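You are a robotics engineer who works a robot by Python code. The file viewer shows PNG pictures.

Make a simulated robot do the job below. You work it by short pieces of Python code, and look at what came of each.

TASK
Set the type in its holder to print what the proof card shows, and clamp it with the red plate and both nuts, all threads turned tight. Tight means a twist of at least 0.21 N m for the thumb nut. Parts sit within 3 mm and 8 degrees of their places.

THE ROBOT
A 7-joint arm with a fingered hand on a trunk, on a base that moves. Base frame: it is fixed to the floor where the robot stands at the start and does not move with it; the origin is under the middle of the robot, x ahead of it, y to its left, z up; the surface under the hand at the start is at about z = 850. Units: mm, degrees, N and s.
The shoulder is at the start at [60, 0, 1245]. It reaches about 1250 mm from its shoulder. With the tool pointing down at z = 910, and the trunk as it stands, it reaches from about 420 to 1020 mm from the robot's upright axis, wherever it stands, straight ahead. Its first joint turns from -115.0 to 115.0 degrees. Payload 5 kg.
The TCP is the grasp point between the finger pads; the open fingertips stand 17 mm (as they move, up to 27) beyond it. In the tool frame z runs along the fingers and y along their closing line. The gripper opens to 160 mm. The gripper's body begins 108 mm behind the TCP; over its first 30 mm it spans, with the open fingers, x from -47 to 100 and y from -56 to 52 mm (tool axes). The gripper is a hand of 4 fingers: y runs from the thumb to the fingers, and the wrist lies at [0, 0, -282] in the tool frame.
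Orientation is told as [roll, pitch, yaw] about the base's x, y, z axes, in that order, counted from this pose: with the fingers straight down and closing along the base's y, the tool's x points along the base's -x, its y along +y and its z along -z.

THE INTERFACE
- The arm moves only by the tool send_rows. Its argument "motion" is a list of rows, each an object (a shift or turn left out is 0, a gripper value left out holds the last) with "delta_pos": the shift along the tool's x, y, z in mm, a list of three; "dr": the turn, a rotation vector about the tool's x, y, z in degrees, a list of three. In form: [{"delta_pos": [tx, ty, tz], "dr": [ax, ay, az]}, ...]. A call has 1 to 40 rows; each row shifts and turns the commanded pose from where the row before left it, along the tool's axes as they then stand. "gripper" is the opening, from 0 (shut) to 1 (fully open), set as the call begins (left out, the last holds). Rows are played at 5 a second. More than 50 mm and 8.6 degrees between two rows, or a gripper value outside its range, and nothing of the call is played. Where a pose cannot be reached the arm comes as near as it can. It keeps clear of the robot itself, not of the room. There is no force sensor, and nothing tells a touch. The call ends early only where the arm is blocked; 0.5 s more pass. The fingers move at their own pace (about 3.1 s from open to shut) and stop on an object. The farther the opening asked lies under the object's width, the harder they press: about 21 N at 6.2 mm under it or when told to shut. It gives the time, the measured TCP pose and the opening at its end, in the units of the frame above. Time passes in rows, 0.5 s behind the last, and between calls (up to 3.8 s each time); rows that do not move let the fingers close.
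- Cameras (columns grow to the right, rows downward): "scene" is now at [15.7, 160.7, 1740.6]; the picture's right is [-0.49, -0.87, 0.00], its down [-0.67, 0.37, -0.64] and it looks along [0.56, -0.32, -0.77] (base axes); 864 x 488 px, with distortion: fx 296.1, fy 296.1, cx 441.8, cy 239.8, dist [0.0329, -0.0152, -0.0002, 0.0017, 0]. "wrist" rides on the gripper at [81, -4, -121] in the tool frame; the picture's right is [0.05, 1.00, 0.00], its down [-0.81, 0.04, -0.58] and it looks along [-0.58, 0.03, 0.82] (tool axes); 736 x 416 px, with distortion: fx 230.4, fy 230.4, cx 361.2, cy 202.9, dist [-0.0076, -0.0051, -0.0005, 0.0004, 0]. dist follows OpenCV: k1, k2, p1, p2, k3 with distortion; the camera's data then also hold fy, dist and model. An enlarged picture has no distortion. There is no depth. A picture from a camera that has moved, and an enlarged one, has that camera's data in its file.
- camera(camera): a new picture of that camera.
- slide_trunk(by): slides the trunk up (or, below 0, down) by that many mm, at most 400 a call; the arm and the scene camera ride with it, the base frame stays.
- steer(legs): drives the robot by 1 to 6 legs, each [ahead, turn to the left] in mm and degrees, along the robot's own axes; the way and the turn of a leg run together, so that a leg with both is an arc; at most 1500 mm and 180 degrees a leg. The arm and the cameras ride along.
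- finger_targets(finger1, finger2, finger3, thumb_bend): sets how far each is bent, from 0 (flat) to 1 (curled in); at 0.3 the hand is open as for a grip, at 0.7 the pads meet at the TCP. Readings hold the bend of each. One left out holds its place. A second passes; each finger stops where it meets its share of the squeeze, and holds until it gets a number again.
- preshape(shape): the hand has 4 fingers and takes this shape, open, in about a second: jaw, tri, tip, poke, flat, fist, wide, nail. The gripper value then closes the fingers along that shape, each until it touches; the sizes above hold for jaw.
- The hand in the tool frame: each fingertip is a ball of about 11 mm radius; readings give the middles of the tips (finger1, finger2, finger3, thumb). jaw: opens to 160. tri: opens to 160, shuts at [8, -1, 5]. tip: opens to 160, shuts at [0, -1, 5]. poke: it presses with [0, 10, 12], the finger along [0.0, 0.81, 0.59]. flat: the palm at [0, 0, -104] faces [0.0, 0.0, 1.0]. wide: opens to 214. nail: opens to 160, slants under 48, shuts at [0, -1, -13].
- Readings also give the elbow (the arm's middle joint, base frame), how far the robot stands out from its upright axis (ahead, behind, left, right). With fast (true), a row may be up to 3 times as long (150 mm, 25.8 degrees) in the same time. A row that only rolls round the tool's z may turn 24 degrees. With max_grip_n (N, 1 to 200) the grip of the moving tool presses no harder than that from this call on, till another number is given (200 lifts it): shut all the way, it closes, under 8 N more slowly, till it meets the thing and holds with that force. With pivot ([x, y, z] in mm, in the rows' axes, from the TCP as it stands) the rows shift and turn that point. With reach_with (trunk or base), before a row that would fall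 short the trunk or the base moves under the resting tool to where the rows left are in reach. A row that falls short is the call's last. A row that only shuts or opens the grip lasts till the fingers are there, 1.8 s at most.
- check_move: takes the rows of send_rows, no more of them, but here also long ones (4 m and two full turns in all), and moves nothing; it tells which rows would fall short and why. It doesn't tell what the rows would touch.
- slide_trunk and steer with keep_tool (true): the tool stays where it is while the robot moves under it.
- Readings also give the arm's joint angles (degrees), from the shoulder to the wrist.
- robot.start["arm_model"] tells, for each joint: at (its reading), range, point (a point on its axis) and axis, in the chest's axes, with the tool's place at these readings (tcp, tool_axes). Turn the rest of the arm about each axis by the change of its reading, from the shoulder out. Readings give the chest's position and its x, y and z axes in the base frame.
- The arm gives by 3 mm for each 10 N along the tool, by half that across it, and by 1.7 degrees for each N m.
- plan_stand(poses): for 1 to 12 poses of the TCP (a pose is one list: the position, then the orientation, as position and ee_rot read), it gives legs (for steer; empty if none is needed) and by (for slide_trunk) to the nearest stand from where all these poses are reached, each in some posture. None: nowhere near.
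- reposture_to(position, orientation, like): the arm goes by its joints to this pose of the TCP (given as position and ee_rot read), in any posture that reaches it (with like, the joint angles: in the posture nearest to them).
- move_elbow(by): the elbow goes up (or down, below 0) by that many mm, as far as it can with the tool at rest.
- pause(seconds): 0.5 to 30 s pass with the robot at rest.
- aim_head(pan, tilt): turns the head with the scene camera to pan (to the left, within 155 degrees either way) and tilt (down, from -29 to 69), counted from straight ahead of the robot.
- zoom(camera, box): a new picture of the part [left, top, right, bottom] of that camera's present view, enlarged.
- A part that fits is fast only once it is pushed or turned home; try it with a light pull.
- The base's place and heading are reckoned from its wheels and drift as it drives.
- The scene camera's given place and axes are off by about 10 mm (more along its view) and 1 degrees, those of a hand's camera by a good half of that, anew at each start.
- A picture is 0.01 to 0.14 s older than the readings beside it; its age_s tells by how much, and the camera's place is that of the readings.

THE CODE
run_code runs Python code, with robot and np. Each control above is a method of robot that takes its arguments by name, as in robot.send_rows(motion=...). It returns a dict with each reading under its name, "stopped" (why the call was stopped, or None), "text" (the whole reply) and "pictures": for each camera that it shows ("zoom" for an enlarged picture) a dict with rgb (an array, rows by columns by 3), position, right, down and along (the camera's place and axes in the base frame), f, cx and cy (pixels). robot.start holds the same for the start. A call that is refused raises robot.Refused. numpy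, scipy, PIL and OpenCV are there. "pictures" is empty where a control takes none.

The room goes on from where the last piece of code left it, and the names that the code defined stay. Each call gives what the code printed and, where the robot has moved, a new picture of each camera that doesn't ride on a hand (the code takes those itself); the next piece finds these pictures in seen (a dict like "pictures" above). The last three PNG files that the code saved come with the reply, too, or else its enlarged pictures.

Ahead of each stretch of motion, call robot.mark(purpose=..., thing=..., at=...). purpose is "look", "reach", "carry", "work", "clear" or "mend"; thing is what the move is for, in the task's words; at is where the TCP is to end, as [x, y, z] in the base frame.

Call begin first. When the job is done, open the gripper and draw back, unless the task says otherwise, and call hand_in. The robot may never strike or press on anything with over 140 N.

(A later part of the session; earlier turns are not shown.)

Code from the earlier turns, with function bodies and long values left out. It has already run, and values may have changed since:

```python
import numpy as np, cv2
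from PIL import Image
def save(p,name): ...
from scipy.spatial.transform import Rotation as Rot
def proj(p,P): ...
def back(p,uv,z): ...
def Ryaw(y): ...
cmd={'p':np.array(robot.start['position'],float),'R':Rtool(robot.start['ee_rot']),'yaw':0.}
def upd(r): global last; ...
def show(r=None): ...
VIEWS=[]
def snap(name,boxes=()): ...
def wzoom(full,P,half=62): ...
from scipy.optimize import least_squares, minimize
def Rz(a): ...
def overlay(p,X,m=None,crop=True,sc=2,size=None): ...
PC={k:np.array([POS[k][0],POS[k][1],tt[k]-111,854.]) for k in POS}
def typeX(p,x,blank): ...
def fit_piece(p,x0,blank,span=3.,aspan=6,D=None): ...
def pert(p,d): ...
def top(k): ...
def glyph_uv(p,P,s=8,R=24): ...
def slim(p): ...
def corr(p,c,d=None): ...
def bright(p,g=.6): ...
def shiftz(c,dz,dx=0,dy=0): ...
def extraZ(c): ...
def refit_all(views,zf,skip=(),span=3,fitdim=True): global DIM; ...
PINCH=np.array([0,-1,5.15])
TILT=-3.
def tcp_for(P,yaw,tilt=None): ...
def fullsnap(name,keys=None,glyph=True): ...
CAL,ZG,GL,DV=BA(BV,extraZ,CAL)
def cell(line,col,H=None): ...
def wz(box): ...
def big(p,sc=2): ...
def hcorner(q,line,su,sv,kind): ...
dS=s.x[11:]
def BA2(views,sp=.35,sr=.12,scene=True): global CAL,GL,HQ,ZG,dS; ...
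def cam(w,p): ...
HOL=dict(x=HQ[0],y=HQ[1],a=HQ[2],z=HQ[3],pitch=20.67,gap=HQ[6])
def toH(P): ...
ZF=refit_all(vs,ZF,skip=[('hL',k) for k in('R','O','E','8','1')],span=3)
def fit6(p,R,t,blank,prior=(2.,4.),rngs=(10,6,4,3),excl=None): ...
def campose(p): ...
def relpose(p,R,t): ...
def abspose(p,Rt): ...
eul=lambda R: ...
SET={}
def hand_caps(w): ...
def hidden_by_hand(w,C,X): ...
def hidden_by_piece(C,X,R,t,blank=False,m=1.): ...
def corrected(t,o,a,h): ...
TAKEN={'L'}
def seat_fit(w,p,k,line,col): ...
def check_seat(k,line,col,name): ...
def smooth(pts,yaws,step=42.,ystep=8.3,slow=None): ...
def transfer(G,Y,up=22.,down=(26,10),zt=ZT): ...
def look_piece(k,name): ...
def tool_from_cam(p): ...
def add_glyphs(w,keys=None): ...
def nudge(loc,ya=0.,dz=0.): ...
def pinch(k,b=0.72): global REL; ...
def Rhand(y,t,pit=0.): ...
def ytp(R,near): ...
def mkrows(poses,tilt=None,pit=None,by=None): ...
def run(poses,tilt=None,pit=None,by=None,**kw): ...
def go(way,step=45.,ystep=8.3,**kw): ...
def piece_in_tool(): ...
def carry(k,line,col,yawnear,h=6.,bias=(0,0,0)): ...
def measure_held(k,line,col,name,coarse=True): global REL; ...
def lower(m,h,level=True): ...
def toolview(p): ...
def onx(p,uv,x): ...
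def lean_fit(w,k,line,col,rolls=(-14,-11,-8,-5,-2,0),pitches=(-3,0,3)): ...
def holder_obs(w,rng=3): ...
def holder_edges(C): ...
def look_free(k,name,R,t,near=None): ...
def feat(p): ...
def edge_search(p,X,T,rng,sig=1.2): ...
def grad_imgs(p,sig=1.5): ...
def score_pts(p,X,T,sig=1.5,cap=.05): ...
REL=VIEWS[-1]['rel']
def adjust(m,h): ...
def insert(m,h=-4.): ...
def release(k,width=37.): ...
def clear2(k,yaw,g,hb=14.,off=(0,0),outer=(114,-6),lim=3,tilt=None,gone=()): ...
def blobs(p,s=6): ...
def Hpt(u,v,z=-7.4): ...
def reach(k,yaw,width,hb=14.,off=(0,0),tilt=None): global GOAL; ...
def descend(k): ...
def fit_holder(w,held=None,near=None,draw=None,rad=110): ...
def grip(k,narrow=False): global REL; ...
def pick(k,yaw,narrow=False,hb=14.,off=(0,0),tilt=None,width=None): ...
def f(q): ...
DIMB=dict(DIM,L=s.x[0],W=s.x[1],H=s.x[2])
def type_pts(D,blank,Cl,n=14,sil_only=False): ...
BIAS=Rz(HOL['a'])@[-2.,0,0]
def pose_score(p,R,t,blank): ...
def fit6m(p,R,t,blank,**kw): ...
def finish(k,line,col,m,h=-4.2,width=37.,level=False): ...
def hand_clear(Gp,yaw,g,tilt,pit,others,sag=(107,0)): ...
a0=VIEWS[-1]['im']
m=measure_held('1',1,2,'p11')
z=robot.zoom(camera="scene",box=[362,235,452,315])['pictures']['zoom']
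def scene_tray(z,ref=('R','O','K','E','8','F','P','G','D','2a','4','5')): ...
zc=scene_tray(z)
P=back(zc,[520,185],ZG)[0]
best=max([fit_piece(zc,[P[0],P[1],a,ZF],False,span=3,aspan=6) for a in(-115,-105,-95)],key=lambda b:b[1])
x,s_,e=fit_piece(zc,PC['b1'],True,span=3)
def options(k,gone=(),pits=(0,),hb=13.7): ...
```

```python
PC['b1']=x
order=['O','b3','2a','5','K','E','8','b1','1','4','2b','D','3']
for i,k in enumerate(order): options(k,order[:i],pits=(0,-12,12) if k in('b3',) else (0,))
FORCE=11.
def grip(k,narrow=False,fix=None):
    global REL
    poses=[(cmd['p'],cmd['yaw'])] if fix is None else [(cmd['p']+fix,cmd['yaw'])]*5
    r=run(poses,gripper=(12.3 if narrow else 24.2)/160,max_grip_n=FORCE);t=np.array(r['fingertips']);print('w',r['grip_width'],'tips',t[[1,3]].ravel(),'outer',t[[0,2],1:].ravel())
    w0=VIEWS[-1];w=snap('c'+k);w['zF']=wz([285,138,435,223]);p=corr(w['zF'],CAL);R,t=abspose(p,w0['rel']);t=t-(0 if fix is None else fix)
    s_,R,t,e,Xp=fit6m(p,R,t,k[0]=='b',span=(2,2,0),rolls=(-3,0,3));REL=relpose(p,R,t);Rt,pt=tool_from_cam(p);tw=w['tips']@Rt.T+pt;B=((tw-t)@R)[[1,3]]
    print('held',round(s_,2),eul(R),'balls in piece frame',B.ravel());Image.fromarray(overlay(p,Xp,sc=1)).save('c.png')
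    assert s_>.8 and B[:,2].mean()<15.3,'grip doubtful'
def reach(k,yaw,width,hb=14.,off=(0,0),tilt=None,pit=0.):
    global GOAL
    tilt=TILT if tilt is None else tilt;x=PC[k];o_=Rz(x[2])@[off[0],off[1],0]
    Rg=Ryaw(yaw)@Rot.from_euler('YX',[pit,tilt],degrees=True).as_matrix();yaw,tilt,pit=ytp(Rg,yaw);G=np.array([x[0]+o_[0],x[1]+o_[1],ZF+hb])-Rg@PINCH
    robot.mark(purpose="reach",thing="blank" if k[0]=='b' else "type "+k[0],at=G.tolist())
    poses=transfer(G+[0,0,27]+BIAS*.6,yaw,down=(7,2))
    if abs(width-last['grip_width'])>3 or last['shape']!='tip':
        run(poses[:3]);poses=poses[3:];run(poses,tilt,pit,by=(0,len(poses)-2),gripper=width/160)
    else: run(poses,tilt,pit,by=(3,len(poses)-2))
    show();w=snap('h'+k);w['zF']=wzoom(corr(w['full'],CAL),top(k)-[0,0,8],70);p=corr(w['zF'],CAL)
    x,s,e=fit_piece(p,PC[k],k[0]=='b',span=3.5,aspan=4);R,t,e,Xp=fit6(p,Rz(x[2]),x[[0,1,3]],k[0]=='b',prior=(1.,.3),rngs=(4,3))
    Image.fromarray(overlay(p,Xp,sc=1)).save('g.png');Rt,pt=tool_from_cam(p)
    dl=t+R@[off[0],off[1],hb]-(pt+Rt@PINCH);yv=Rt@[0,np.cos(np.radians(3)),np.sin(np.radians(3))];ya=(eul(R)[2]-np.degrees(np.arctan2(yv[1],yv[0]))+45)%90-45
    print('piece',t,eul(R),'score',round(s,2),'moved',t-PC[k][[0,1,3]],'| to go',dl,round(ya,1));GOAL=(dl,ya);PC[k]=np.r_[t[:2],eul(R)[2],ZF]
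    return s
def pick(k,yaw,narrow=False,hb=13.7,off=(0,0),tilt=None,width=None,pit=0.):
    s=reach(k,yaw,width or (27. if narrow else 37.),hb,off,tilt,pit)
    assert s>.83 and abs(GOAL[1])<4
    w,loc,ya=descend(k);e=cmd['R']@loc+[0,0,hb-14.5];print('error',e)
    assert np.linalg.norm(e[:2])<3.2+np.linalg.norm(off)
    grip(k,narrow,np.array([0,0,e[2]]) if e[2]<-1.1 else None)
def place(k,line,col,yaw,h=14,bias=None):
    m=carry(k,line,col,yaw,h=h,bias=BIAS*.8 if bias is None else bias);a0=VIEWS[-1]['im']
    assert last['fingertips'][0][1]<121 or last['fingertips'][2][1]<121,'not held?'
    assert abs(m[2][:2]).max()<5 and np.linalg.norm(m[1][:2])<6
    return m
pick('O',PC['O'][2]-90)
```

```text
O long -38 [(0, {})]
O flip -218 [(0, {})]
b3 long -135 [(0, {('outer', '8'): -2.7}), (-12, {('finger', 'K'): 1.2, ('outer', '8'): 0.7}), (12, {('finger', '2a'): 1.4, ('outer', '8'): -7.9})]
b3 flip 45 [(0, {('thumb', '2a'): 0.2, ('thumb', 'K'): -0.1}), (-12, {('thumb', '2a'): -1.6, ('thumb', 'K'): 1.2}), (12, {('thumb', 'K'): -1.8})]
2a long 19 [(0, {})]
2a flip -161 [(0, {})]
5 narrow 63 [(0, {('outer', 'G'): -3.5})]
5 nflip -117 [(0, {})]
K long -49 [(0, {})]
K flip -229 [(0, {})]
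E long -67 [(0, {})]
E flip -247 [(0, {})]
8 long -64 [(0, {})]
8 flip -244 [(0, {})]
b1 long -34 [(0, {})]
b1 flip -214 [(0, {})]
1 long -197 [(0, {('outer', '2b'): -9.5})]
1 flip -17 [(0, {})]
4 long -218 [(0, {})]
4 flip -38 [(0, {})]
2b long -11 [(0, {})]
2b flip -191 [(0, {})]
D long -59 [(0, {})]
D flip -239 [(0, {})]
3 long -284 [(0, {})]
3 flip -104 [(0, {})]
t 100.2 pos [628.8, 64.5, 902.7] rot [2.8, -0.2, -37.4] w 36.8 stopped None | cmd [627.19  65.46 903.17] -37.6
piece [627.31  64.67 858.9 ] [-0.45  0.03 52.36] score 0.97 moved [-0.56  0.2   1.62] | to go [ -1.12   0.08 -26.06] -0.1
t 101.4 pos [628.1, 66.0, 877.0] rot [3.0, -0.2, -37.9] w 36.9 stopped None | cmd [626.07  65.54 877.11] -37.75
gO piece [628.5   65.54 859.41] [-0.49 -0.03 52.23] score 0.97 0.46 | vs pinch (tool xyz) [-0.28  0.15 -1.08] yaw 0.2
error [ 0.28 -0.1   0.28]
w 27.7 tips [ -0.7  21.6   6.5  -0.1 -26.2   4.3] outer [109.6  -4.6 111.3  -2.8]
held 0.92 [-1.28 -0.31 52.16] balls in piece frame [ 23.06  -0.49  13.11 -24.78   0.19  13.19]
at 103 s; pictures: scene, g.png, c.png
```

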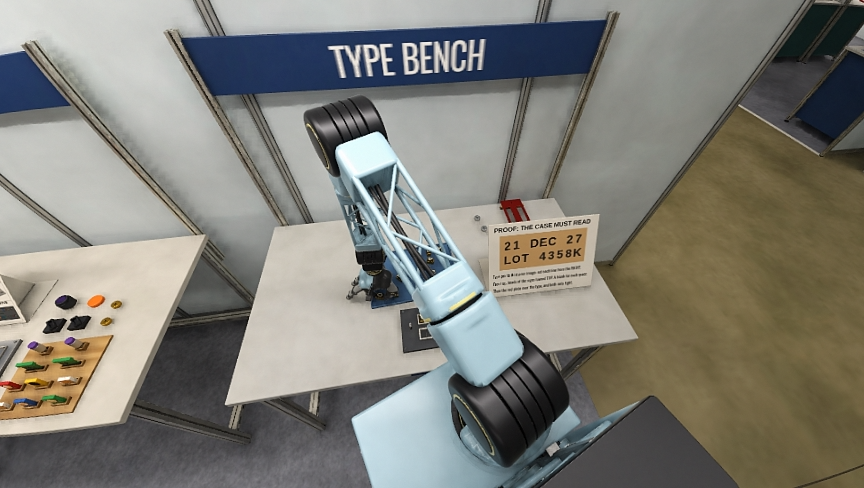

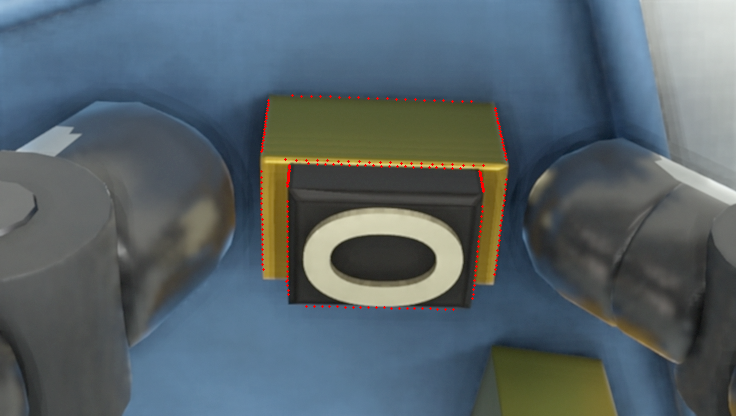

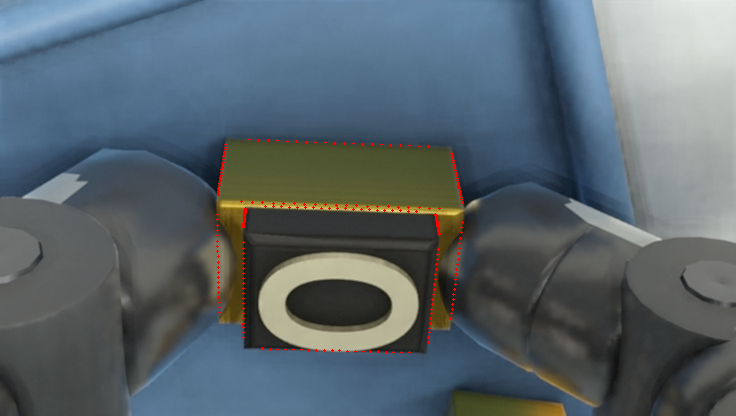

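```python
def adjust(m,h):
    t,o,a=m;Rh=Rz(HOL['a']);aa=np.array(a,float);aa[:2]=np.where(abs(aa[:2])>2.,aa[:2],0)
    dR=Rh@Rot.from_euler('xyz',aa,degrees=True).as_matrix().T@Rh.T
    G=t-Rh@(o-[0,0,h])+dR@(cmd['p']-t);Y,ti,pi=ytp(dR@cmd['R'],cmd['yaw']);p0=cmd['p'].copy();D=o[2]-h
    if D>13: poses=[(G+[0,0,D*f],Y) for f in(.93,.72,.42,.15,0)]
    elif D>6: poses=[(G+[0,0,D*f],Y) for f in(.65,.25,0)]
    else: poses=[((p0+G)/2,Y),(G,Y)]
    run(poses,ti,pi,by=(0,1 if D>13 else 2));show()
def place(k,line,col,yaw,h=21,bias=None,h2=2.):
    m=carry(k,line,col,yaw,h=h,bias=BIAS*.8 if bias is None else bias);a0=VIEWS[-1]['im']
    assert last['fingertips'][0][1]<121 or last['fingertips'][2][1]<121,'not held?'
    assert abs(m[2][:2]).max()<5 and np.linalg.norm(m[1][:2])<6
    adjust(m,h2);m=measure_held(k,line,col,'p'+k+'_1');Image.fromarray(np.hstack([a0,VIEWS[-1]['im']])).save('a.png');return m
m=place('O',2,2,-110.5)
```

```text
goal [ 360.51 -149.52  913.19] -110.7 -2.6 1.1
t 106.2 pos [362.5, -151.1, 913.5] rot [2.6, 0.8, -110.6] w 27.7 stopped None | cmd [ 360.51 -149.52  913.19] -110.71
pO off [ 1.62 -1.38 20.36] ang [ 0.86 -0.14  0.05] score 0.91 e 0.39 slip 0.81 | d [ 0.07  0.99 -1.49  0.09  0.01 -0.03] n139 v25 txt3(0.3px) 0.07
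t 107.6 pos [360.9, -149.7, 893.9] rot [2.6, 0.7, -110.5] w 27.7 stopped None | cmd [ 359.48 -147.66  894.83] -110.76
pO_1 off [ 0.14 -0.35  1.71] ang [1.66 0.02 0.25] score 0.82 e 0.44 slip 0.33 | d [ 0.84 -0.1  -0.31  0.04  0.05 -0.03] n130 v23 txt9(0.3px) 0.13
at 108 s; pictures: scene, a.png
```

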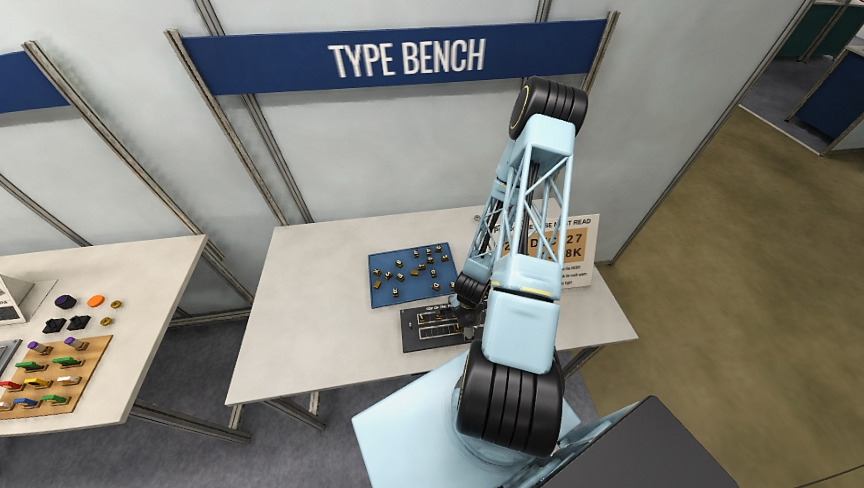

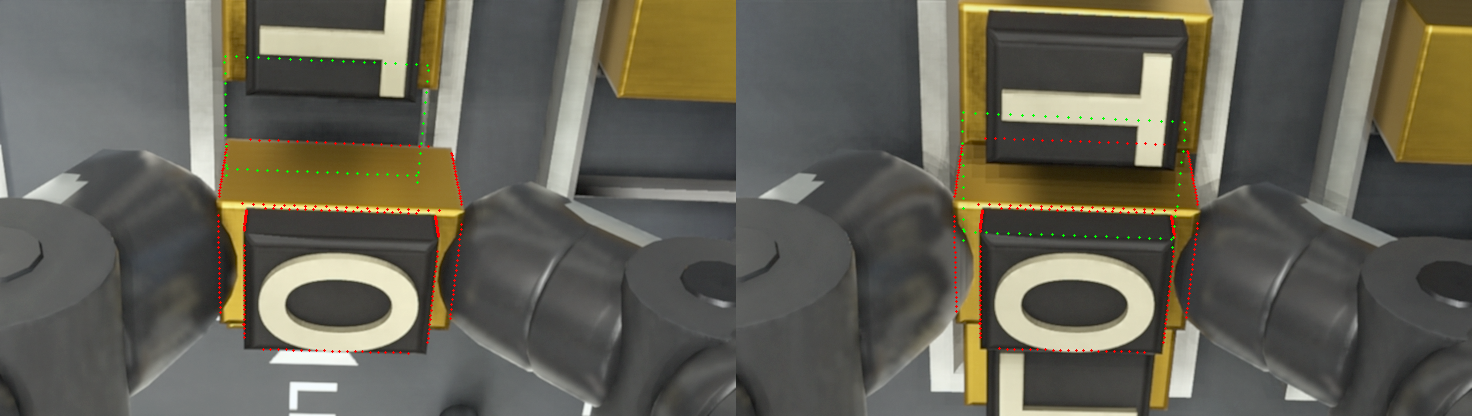

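```python
_fit6=fit6
def fit6(p,R,t,blank,prior=(2.,4.),rngs=(10,6,4,3),excl=None):
    def ex(X):
        h=np.zeros(len(X),bool) if excl is None else excl(X)
        if np.linalg.norm(toH(t)[0,:2])<130:
            for (l,c),k in SET.items():
                C=cell(l,c)-[0,0,7.4]
                if 10<np.linalg.norm((C-t)[:2])<50: h=h|hidden_by_piece(p['position'],X,Rz(HOL['a']),C,k[0]=='b',m=1.)
        return h
    return _fit6(p,R,t,blank,prior,rngs,ex)
finish('O',2,2,m,h=-3.8,width=36)
```

```text
t 108.4 pos [361.1, -148.9, 889.1] rot [2.7, 0.7, -110.6] w 27.7 stopped None | cmd [ 359.47 -147.28  889.32] -110.76
[-0.7, 21.6, 6.5] [-0.1, -26.2, 4.3]
iO off [-0.48 -0.86 -3.89] ang [-1.    0.12  0.  ] score 0 e 0.35 slip 1.36 | d [ 0.21  0.11 -0.45  0.05  0.03 -0.08] n133 v25 txt7(0.3px) 0.13
t 109.9 pos [361.2, -148.8, 889.3] rot [2.7, 0.7, -110.6] w 36.9 stopped None | cmd [ 359.47 -147.28  889.32] -110.76
[-0.1, 28.5, 5.5] [-0.8, -29.9, 4.0]
sO seat du dv dz yaw [ 0.11 -0.55  0.29  0.09] score 0.96 e 0.48 | d [ 0.26  0.23 -0.49  0.01  0.04 -0.08] n140 v29 txt12(0.2px)
at 110 s; pictures: scene, a.png, s.png
```

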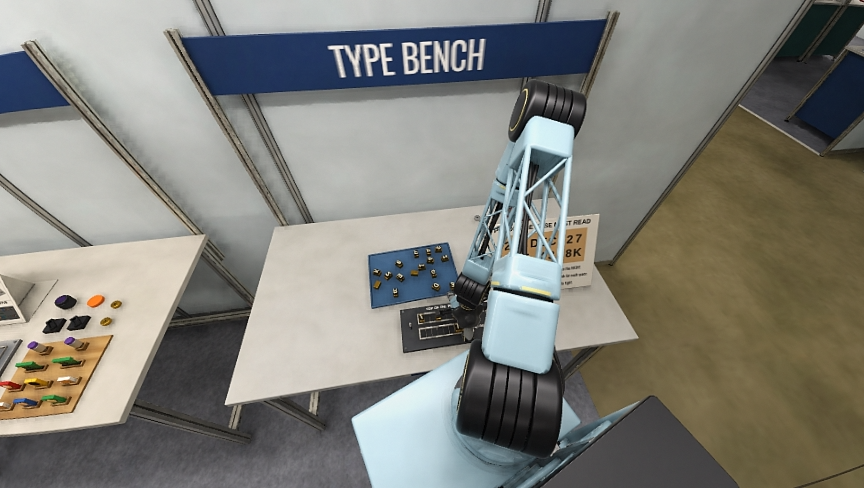

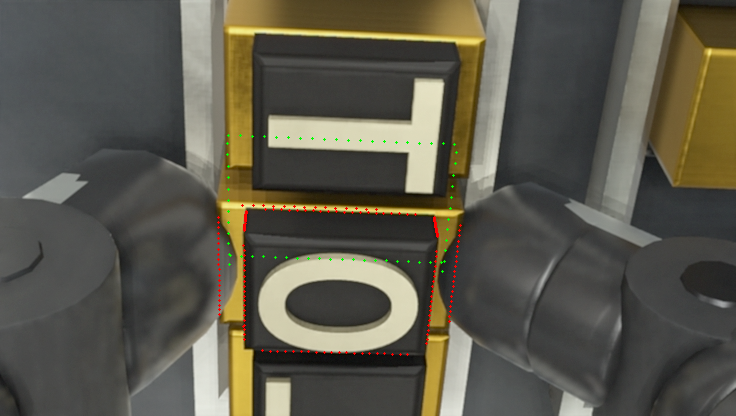

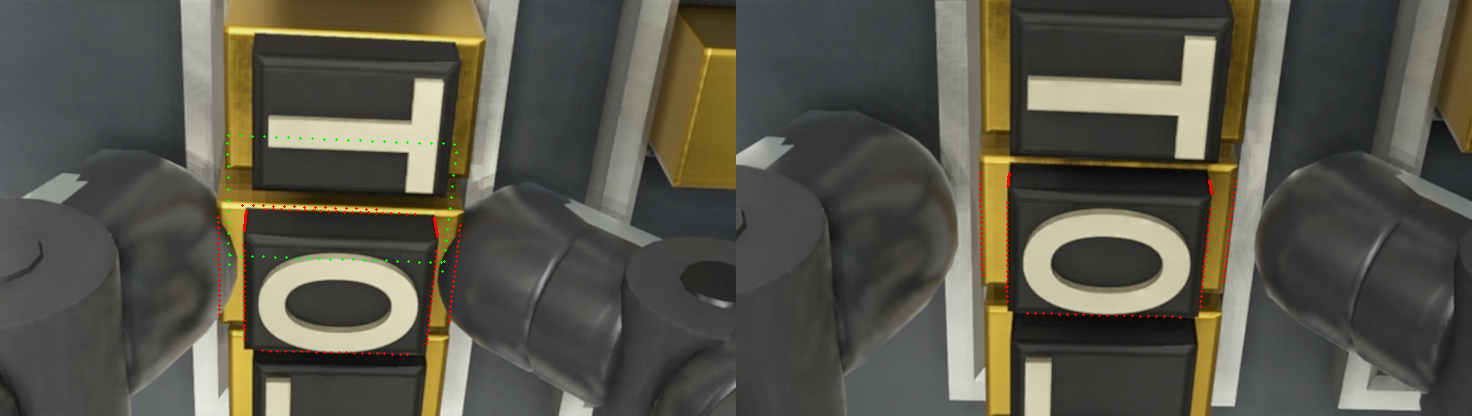

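```python
pick('b3',PC['b3'][2]-90,hb=13.3,pit=-12,width=36)
```

```text
t 113.8 pos [683.5, 53.0, 903.2] rot [3.0, -11.9, -135.1] w 37.5 stopped None | cmd [682.22  55.2  902.66] -134.42
piece [682.11  53.42 855.48] [ -0.09  -0.04 -45.93] score 0.96 moved [ 0.05 -1.11 -1.8 ] | to go [ -1.59   1.52 -28.81] -1.0
t 115.1 pos [683.2, 56.0, 876.0] rot [2.8, -12.0, -135.9] w 36.9 stopped None | cmd [680.63  56.72 874.36] -135.42
gb3 piece [681.39  54.01 855.51] [  0.22   0.   -45.58] score 0.98 0.43 | vs pinch (tool xyz) [-0.44 -0.11  0.49] yaw 0.3
error [-0.45 -0.31 -1.59]
w 28.0 tips [ -0.3  22.3   6.    0.9 -25.5   3.5] outer [108.2  -1.7 103.7   0.8]
held 0.85 [  0.32  -0.19 -44.8 ] balls in piece frame [ 24.19  -0.43  14.09 -23.65   1.74  14.29]
at 117 s; pictures: scene, g.png, c.png
```

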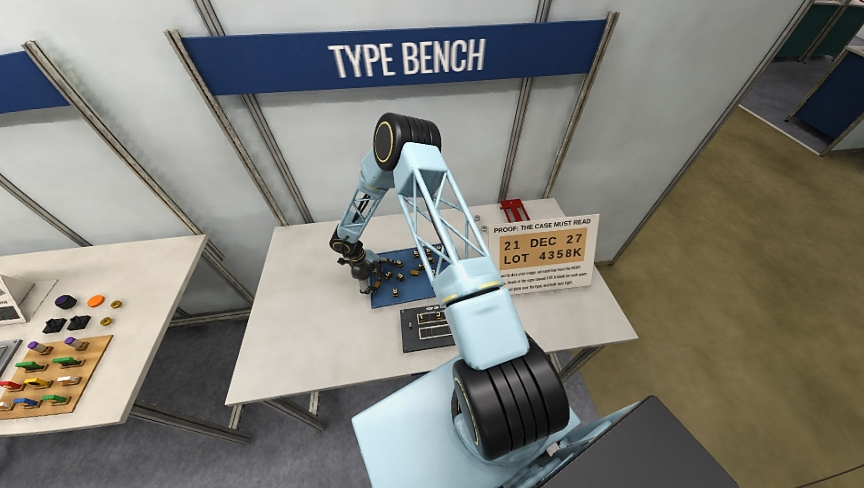

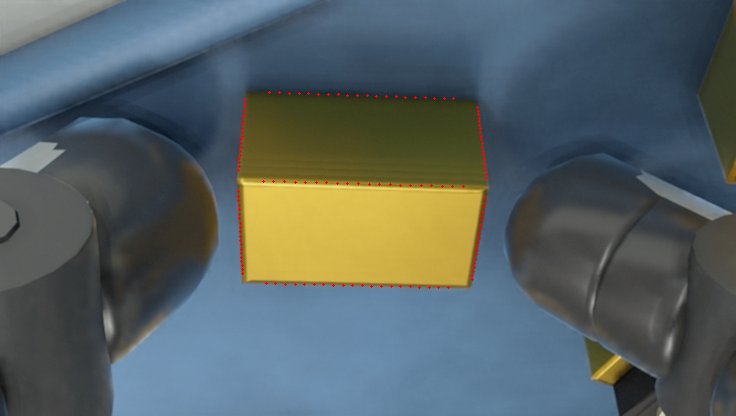

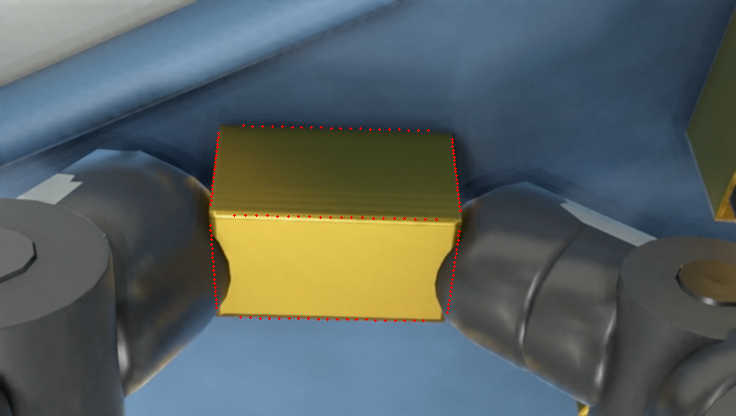

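```python
DIMB.update(L=29.76,W=17.95,H=17.0)
for nm in('hb3','gb3','cb3'):
    w=[w for w in VIEWS if w['name']==nm][0];p=corr(w['zF'],CAL);x,s_,e=fit_piece(p,PC['b3'],True,span=3.5);R,t,e,Xp=fit6(p,Rz(x[2]),x[[0,1,3]],True,prior=(1.,.6),rngs=(4,3));print(nm,t,eul(R))
REL=relpose(p,R,t)
m=place('b3',1,7,-110.5,h=21)
```

```text
hb3 [682.71  54.07 856.78] [ -0.15  -0.07 -45.95]
gb3 [682.04  54.68 856.55] [  0.06  -0.12 -45.69]
cb3 [681.7   56.33 856.7 ] [  0.05  -0.27 -44.96]
goal [449.71 -71.7  913.45] -111.0 -2.3 -11.8
t 119.9 pos [449.8, -73.5, 912.6] rot [2.5, -11.8, -111.6] w 27.6 stopped None | cmd [449.71 -71.7  913.45] -110.97
pb3 off [ 1.34 -1.43 20.74] ang [-1.16 -0.09 -0.38] score 0.85 e 0.46 slip 0.36 | d [ 0.38  0.54  0.44 -0.22  0.05 -0.06] n214 v85 txt3(0.2px) 0.17
t 121.2 pos [450.7, -72.5, 894.8] rot [2.4, -12.0, -111.2] w 27.6 stopped None | cmd [448.94 -69.89 894.71] -110.58
pb3_1 off [1.3  0.28 2.29] ang [-1.13 -0.09 -0.06] score 0.85 e 0.52 slip 0.12 | d [ 0.27  0.51  0.59 -0.03  0.04  0.  ] n213 v85 txt0(0.0px) 0.12
at 121 s; pictures: scene, a.png
```

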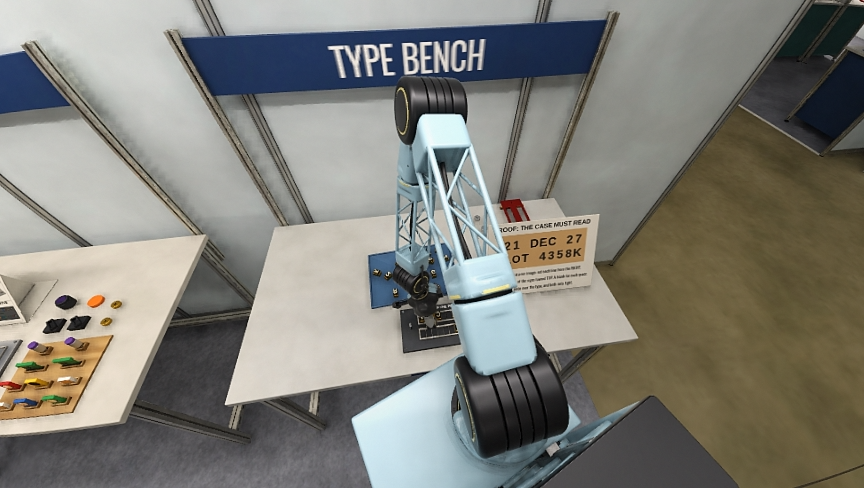

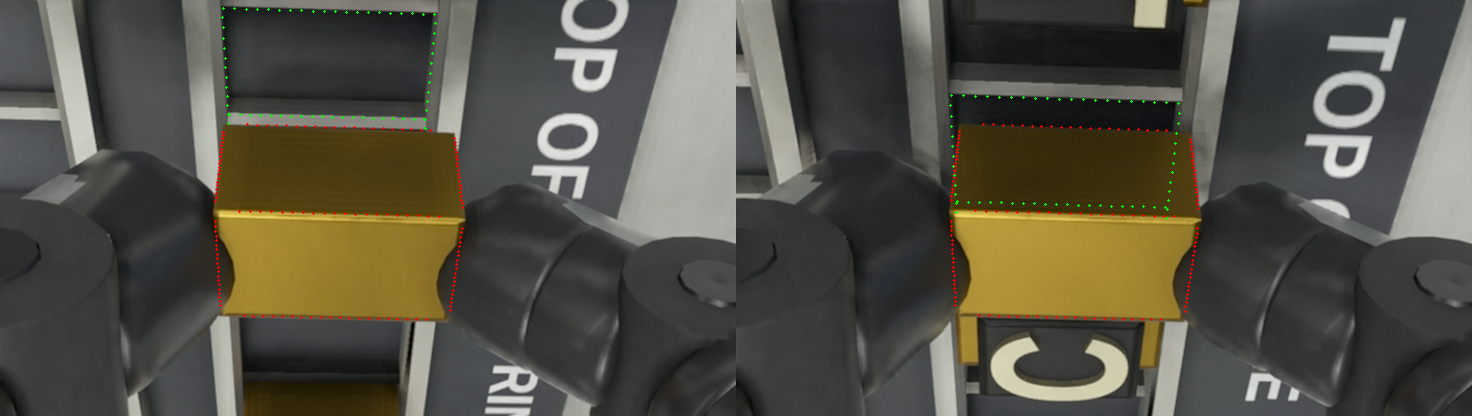

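```python
finish('b3',1,7,m,h=-3.8,width=37)
```

```text
t 122.1 pos [449.4, -71.5, 889.2] rot [2.4, -12.0, -111.2] w 27.6 stopped None | cmd [447.62 -69.71 888.62] -110.58
[-0.3, 22.3, 6.0] [0.9, -25.5, 3.5]
ib3 off [-0.32  0.38 -3.35] ang [-0.71 -0.02 -0.21] score 0 e 0.41 slip 0.62 | d [ 0.17  0.43 -0.5  -0.08  0.04 -0.1 ] n212 v85 txt0(0.0px) 0.12
t 123.6 pos [449.8, -71.1, 889.6] rot [2.5, -11.9, -111.1] w 35.9 stopped None | cmd [447.62 -69.71 888.62] -110.58
[0.1, 28.3, 6.1] [0.0, -29.7, 4.2]
sb3 seat du dv dz yaw [ 0.1   0.68  0.3  -0.21] score 1.0 e 0.13 | d [ 0.26  0.29 -0.49 -0.09  0.05 -0.11] n224 v85 txt0(0.0px)
at 124 s; pictures: scene, a.png, s.png
```

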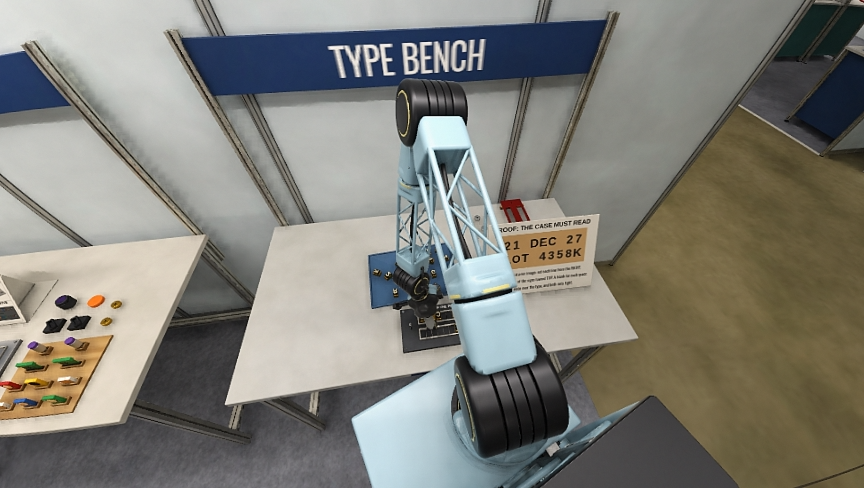

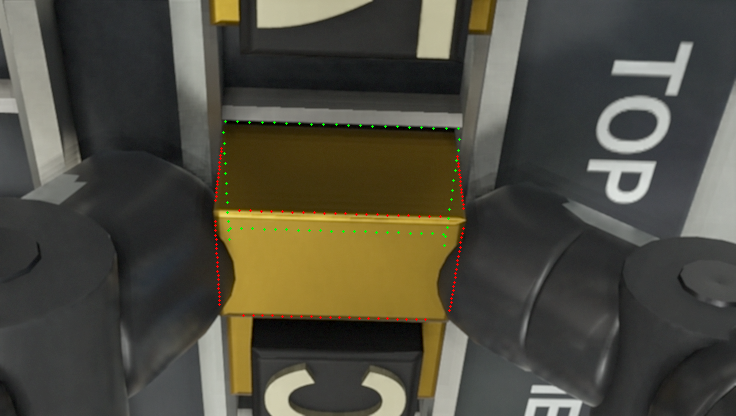

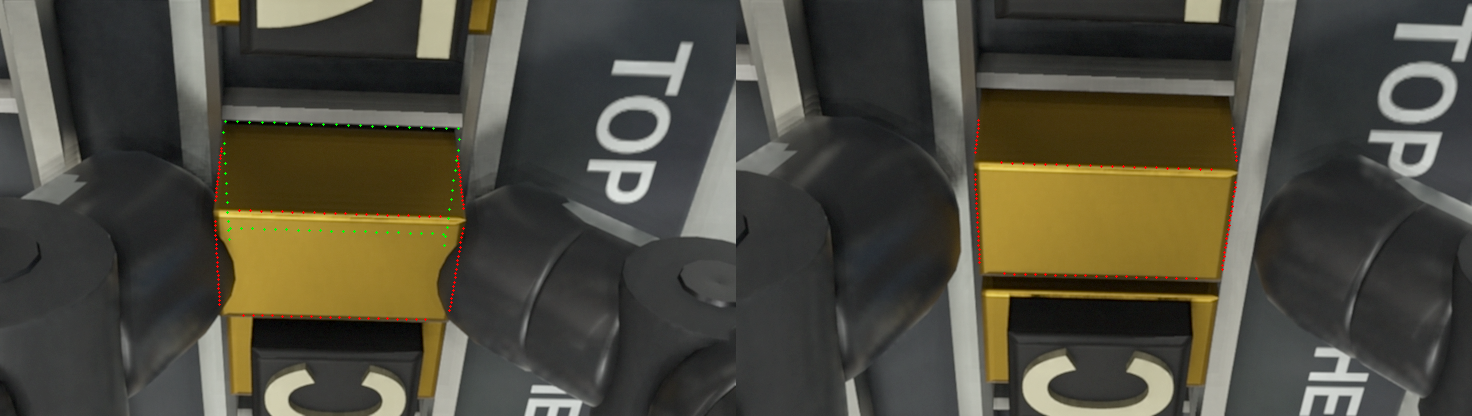

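```python
pick('2a',PC['2a'][2]-90)
m=place('2a',1,8,-110.5,h=21,bias=BIAS*1.2+Rz(HOL['a'])@[0,1,0])
```

```text
t 128.2 pos [701.0, -0.7, 903.0] rot [3.0, -0.2, 18.9] w 37.6 stopped None | cmd [698.6    0.38 903.17] 18.83
piece [700.6   -1.83 859.4 ] [ -0.62   0.   108.45] score 0.96 moved [ 0.64 -1.1   2.13] | to go [ -0.26   0.28 -26.81] -0.5
t 129.3 pos [699.8, -0.9, 876.3] rot [2.9, -0.1, 18.4] w 37.6 stopped None | cmd [698.34   0.66 876.36] 18.35
g2a piece [699.74  -0.21 858.49] [ -0.41  -0.08 108.36] score 0.99 0.34 | vs pinch (tool xyz) [-1.18  0.38 -1.06] yaw 0.0
error [1.02 0.68 0.28]
w 27.9 tips [  0.6  23.3   5.4  -0.3 -25.    3. ] outer [108.9  -2.9 108.9  -2.6]
held 0.91 [ -0.94  -0.17 108.36] balls in piece frame [ 24.47   1.62  14.68 -23.89   0.75  14.69]
goal [455.86 -51.31 913.46] -110.6 -2.8 0.8
t 135.4 pos [458.0, -53.1, 912.9] rot [3.0, 1.0, -110.3] w 27.9 stopped None | cmd [455.86 -51.31 913.46] -110.62
p2a off [ 1.85  0.04 21.01] ang [ 1.13 -0.1   0.06] score 0.89 e 0.54 slip 0.58 | d [-1.26  0.76  0.12  0.    0.11  0.01] n155 v54 txt0(0.0px) 0.07
t 136.7 pos [456.2, -51.4, 894.3] rot [2.8, 0.5, -110.8] w 27.9 stopped None | cmd [454.13 -50.7  894.45] -110.69
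p2a_1 off [-0.46 -0.75  1.17] ang [ 0.41 -0.04 -0.37] score 0.84 e 0.36 slip 0.36 | d [ 0.32  1.09  0.89 -0.14  0.08 -0.09] n155 v52 txt8(0.3px) 0.15
at 137 s; pictures: scene, g.png, c.png, a.png
```

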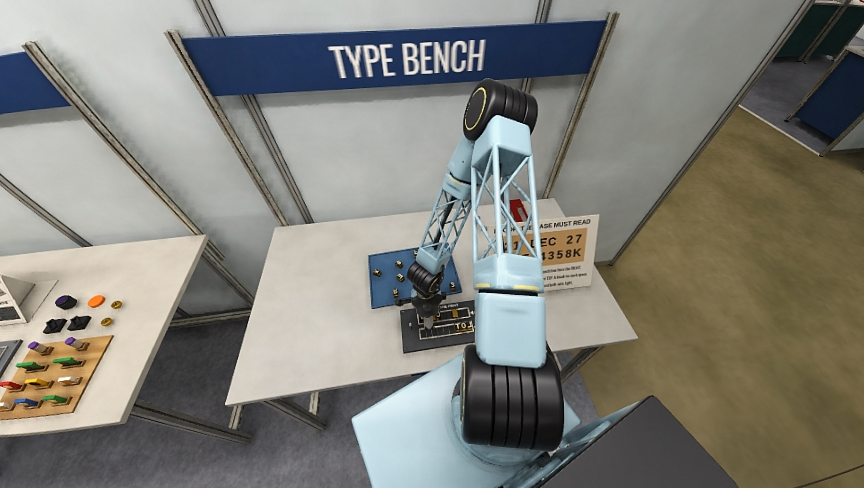

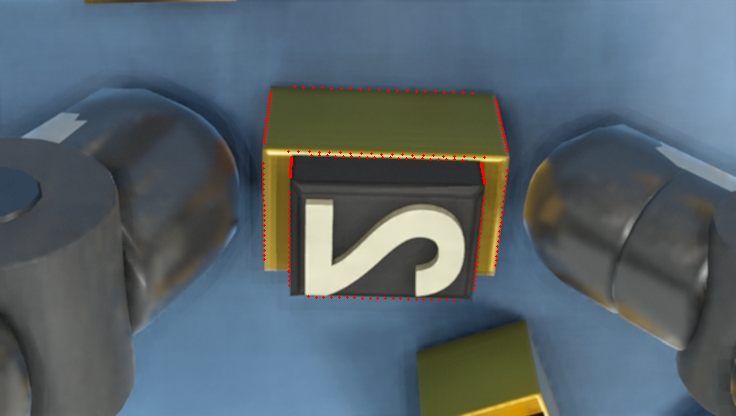

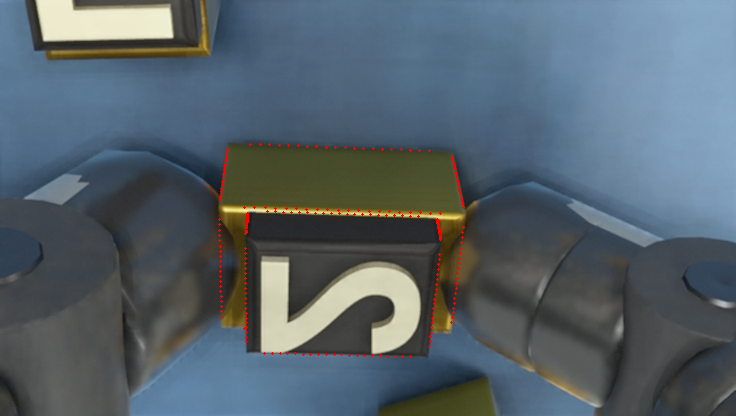

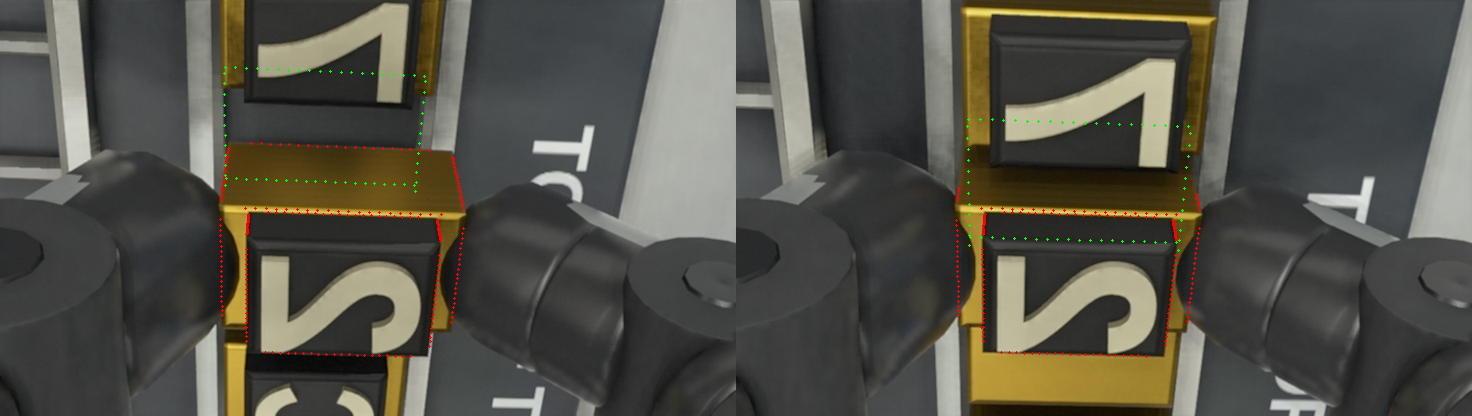

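```python
x=finish('2a',1,8,m,h=-3.8,width=36)
assert x is not None and abs(x[2])<1.6
pick('5',PC['5'][2]-180,True,hb=14.2)
```

```text
t 137.4 pos [456.0, -51.3, 890.8] rot [2.8, 0.5, -110.8] w 26.5 stopped None | cmd [454.82 -50.16 889.48] -110.69
[0.6, 23.3, 5.4] [-0.3, -25.0, 3.0]
i2a off [ 0.08  0.21 -3.91] ang [ 0.73  1.09 -0.41] score 0 e 0.22 slip 0.45 | d [ 0.16  1.21  0.08 -0.15  0.07 -0.08] n162 v56 txt7(0.4px) 0.15
t 139.0 pos [456.2, -51.4, 890.7] rot [2.9, 0.5, -110.8] w 35.1 stopped None | cmd [454.82 -50.16 889.48] -110.69
[0.4, 28.1, 6.4] [1.0, -30.4, 4.7]
s2a seat du dv dz yaw [ 0.44  0.45 -0.06 -0.19] score 1.0 e 0.12 | d [ 0.02  1.12 -0.   -0.14  0.04 -0.07] n168 v54 txt8(0.3px)
t 143.0 pos [722.3, -246.3, 904.9] rot [3.0, -0.1, -116.8] w 27.5 stopped None | cmd [ 719.88 -245.56  903.67] -116.84
piece [ 720.64 -246.26  858.34] [ 0.02  1.22 62.77] score 0.83 moved [ 0.29 -0.6   1.06] | to go [ -2.71   0.85 -27.71] -0.4
t 144.2 pos [718.0, -247.4, 878.0] rot [3.0, -0.2, -117.4] w 27.5 stopped None | cmd [ 717.17 -244.71  875.96] -117.21
g5 piece [ 719.97 -247.26  857.91] [ 0.15  1.32 62.76] score 0.95 0.47 | vs pinch (tool xyz) [0.87 1.04 1.12] yaw 0.1
error [ 1.37  0.27 -1.36]
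w 15.8 tips [  0.   17.2   6.5   0.2 -18.8   3.6] outer [106.2  -1.3 107.7  -0.8]
held 0.92 [ 0.13  1.55 62.75] balls in piece frame [ -1.05 -18.07  12.05  -0.88  18.03  12.97]
at 146 s; pictures: scene, s.png, g.png, c.png
```

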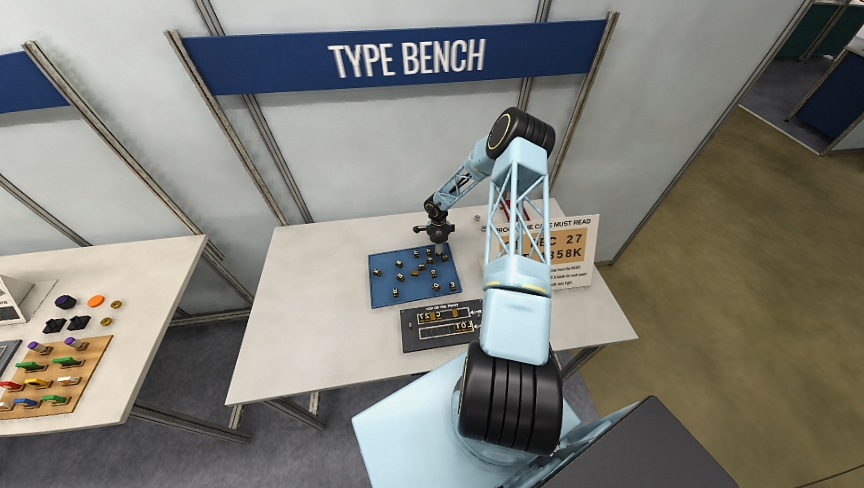

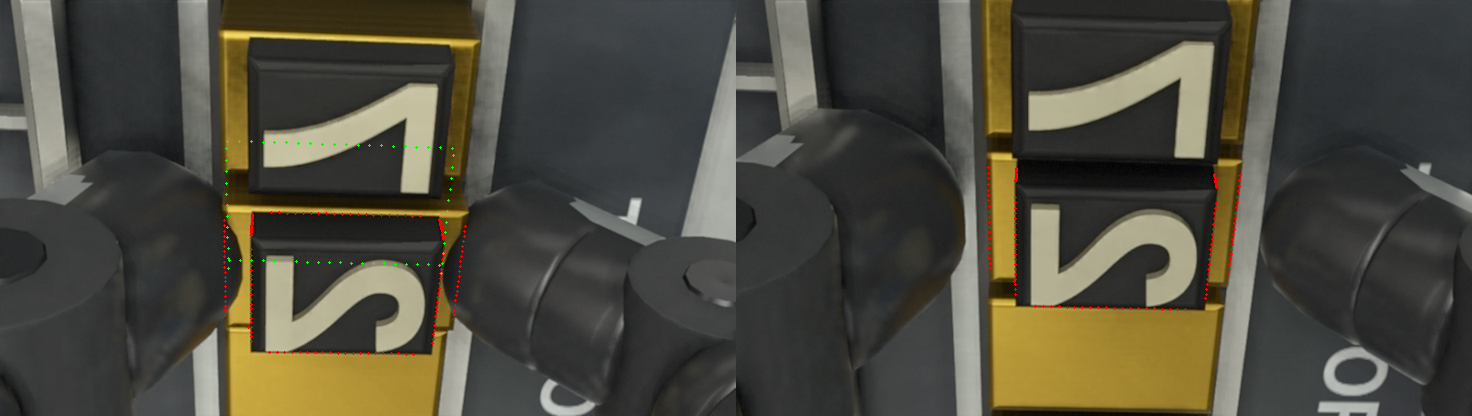

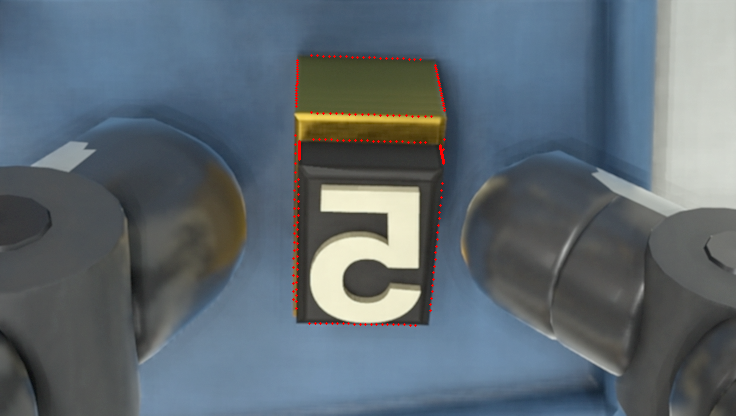

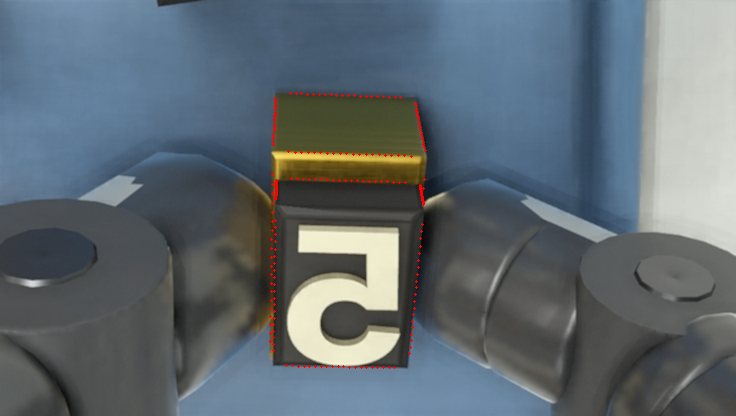

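```python
m=place('5',2,7,-200.5,h=12)
```

```text
goal [394.18 -52.89 903.12] -200.6 -3.2 1.4
t 149.7 pos [395.8, -55.7, 903.7] rot [3.3, 1.4, 159.5] w 15.7 stopped None | cmd [394.18 -52.89 903.12] -200.62
p5 off [ 2.69 -3.46 12.4 ] ang [-0.17 -0.94  0.04] score 0.89 e 0.46 slip 0.42 | d [ 0.13  0.18  0.14  0.04 -0.07 -0.07] n173 v47 txt0(0.0px) 0.06
t 150.7 pos [395.3, -51.6, 892.5] rot [3.4, 1.5, 159.5] w 15.7 stopped None | cmd [392.88 -48.7  892.72] -200.66
p5_1 off [0.45 0.47 2.02] ang [-0.05 -0.94 -0.05] score 0.87 e 0.37 slip 0.13 | d [-0.3  -0.7  -0.16 -0.04 -0.06 -0.04] n164 v44 txt0(0.0px) 0.09
at 151 s; pictures: scene, a.png
```

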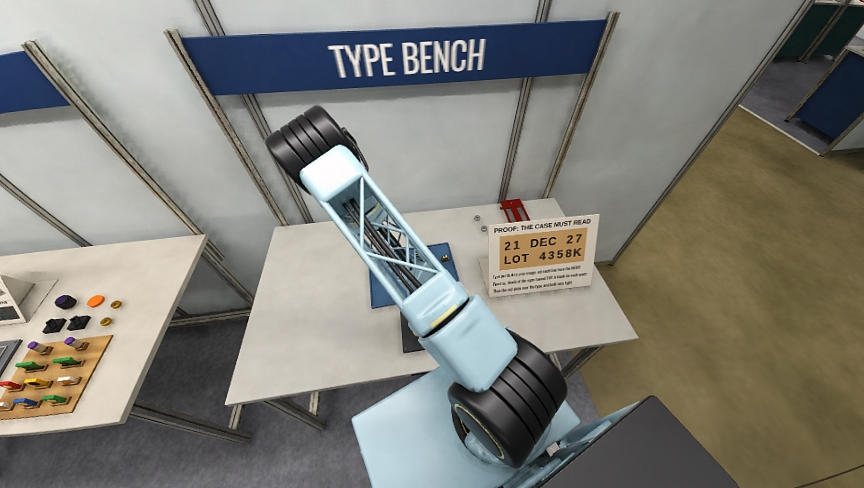

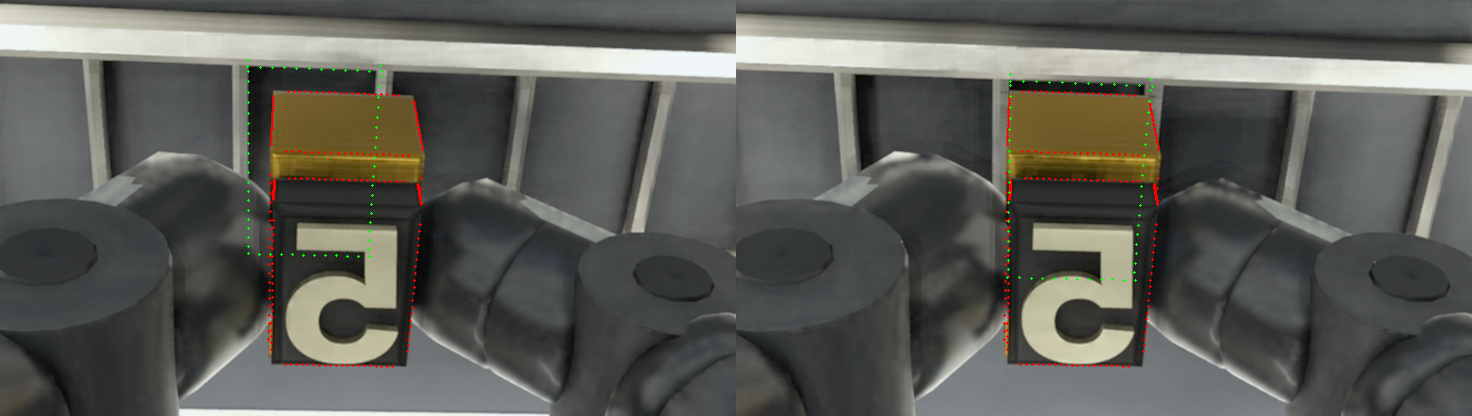

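```python
x=finish('5',2,7,m,h=-4.2,width=25)
assert x is not None and abs(x[2])<1.8
pick('K',PC['K'][2]-90,hb=14.)
```

```text
t 151.4 pos [395.0, -50.5, 886.2] rot [3.4, 1.5, 159.5] w 15.7 stopped None | cmd [392.29 -48.98 886.51] -200.66
[0.0, 17.2, 6.5] [0.1, -18.6, 3.4]
i5 off [ 0.05  1.24 -3.07] ang [ 0.06 -1.33  0.02] score 0 e 0.43 slip 0.27 | d [-0.31 -0.62  0.92 -0.07 -0.01 -0.11] n157 v41 txt0(0.0px) 0.09
t 152.9 pos [394.8, -50.6, 886.0] rot [3.4, 1.5, 159.5] w 25.4 stopped None | cmd [392.29 -48.98 886.51] -200.66
[0.0, 23.4, 6.5] [0.8, -25.4, 3.6]
s5 seat du dv dz yaw [-0.31  0.3   0.4  -0.03] score 0.87 e 0.47 | d [-0.28 -0.75  0.85 -0.04 -0.03 -0.11] n166 v34 txt0(0.0px)
t 158.6 pos [738.4, 34.6, 903.1] rot [2.7, -0.1, -48.8] w 37.3 stopped None | cmd [736.87  35.17 903.47] -48.67
piece [737.06  33.69 858.39] [-0.84  0.07 41.56] score 0.99 moved [-0.38 -0.58  1.11] | to go [ -0.03   0.72 -26.59] 0.3
t 159.6 pos [737.0, 33.2, 878.5] rot [2.7, 0.0, -48.3] w 37.4 stopped None | cmd [736.84  35.89 876.89] -48.33
gK piece [736.95  34.31 858.24] [-0.31  0.1  41.45] score 0.99 0.39 | vs pinch (tool xyz) [ 1.33  0.78 -0.13] yaw -0.3
error [-0.3   1.5  -0.33]
w 28.8 tips [ -0.3  21.8   5.1  -0.7 -26.3   3. ] outer [109.1  -3.1 107.7  -1.7]
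held 0.93 [-1.32  0.07 41.45] balls in piece frame [ 23.23  -1.4   14.92 -24.92  -1.97  14.65]
at 161 s; pictures: scene, s.png, g.png, c.png
```

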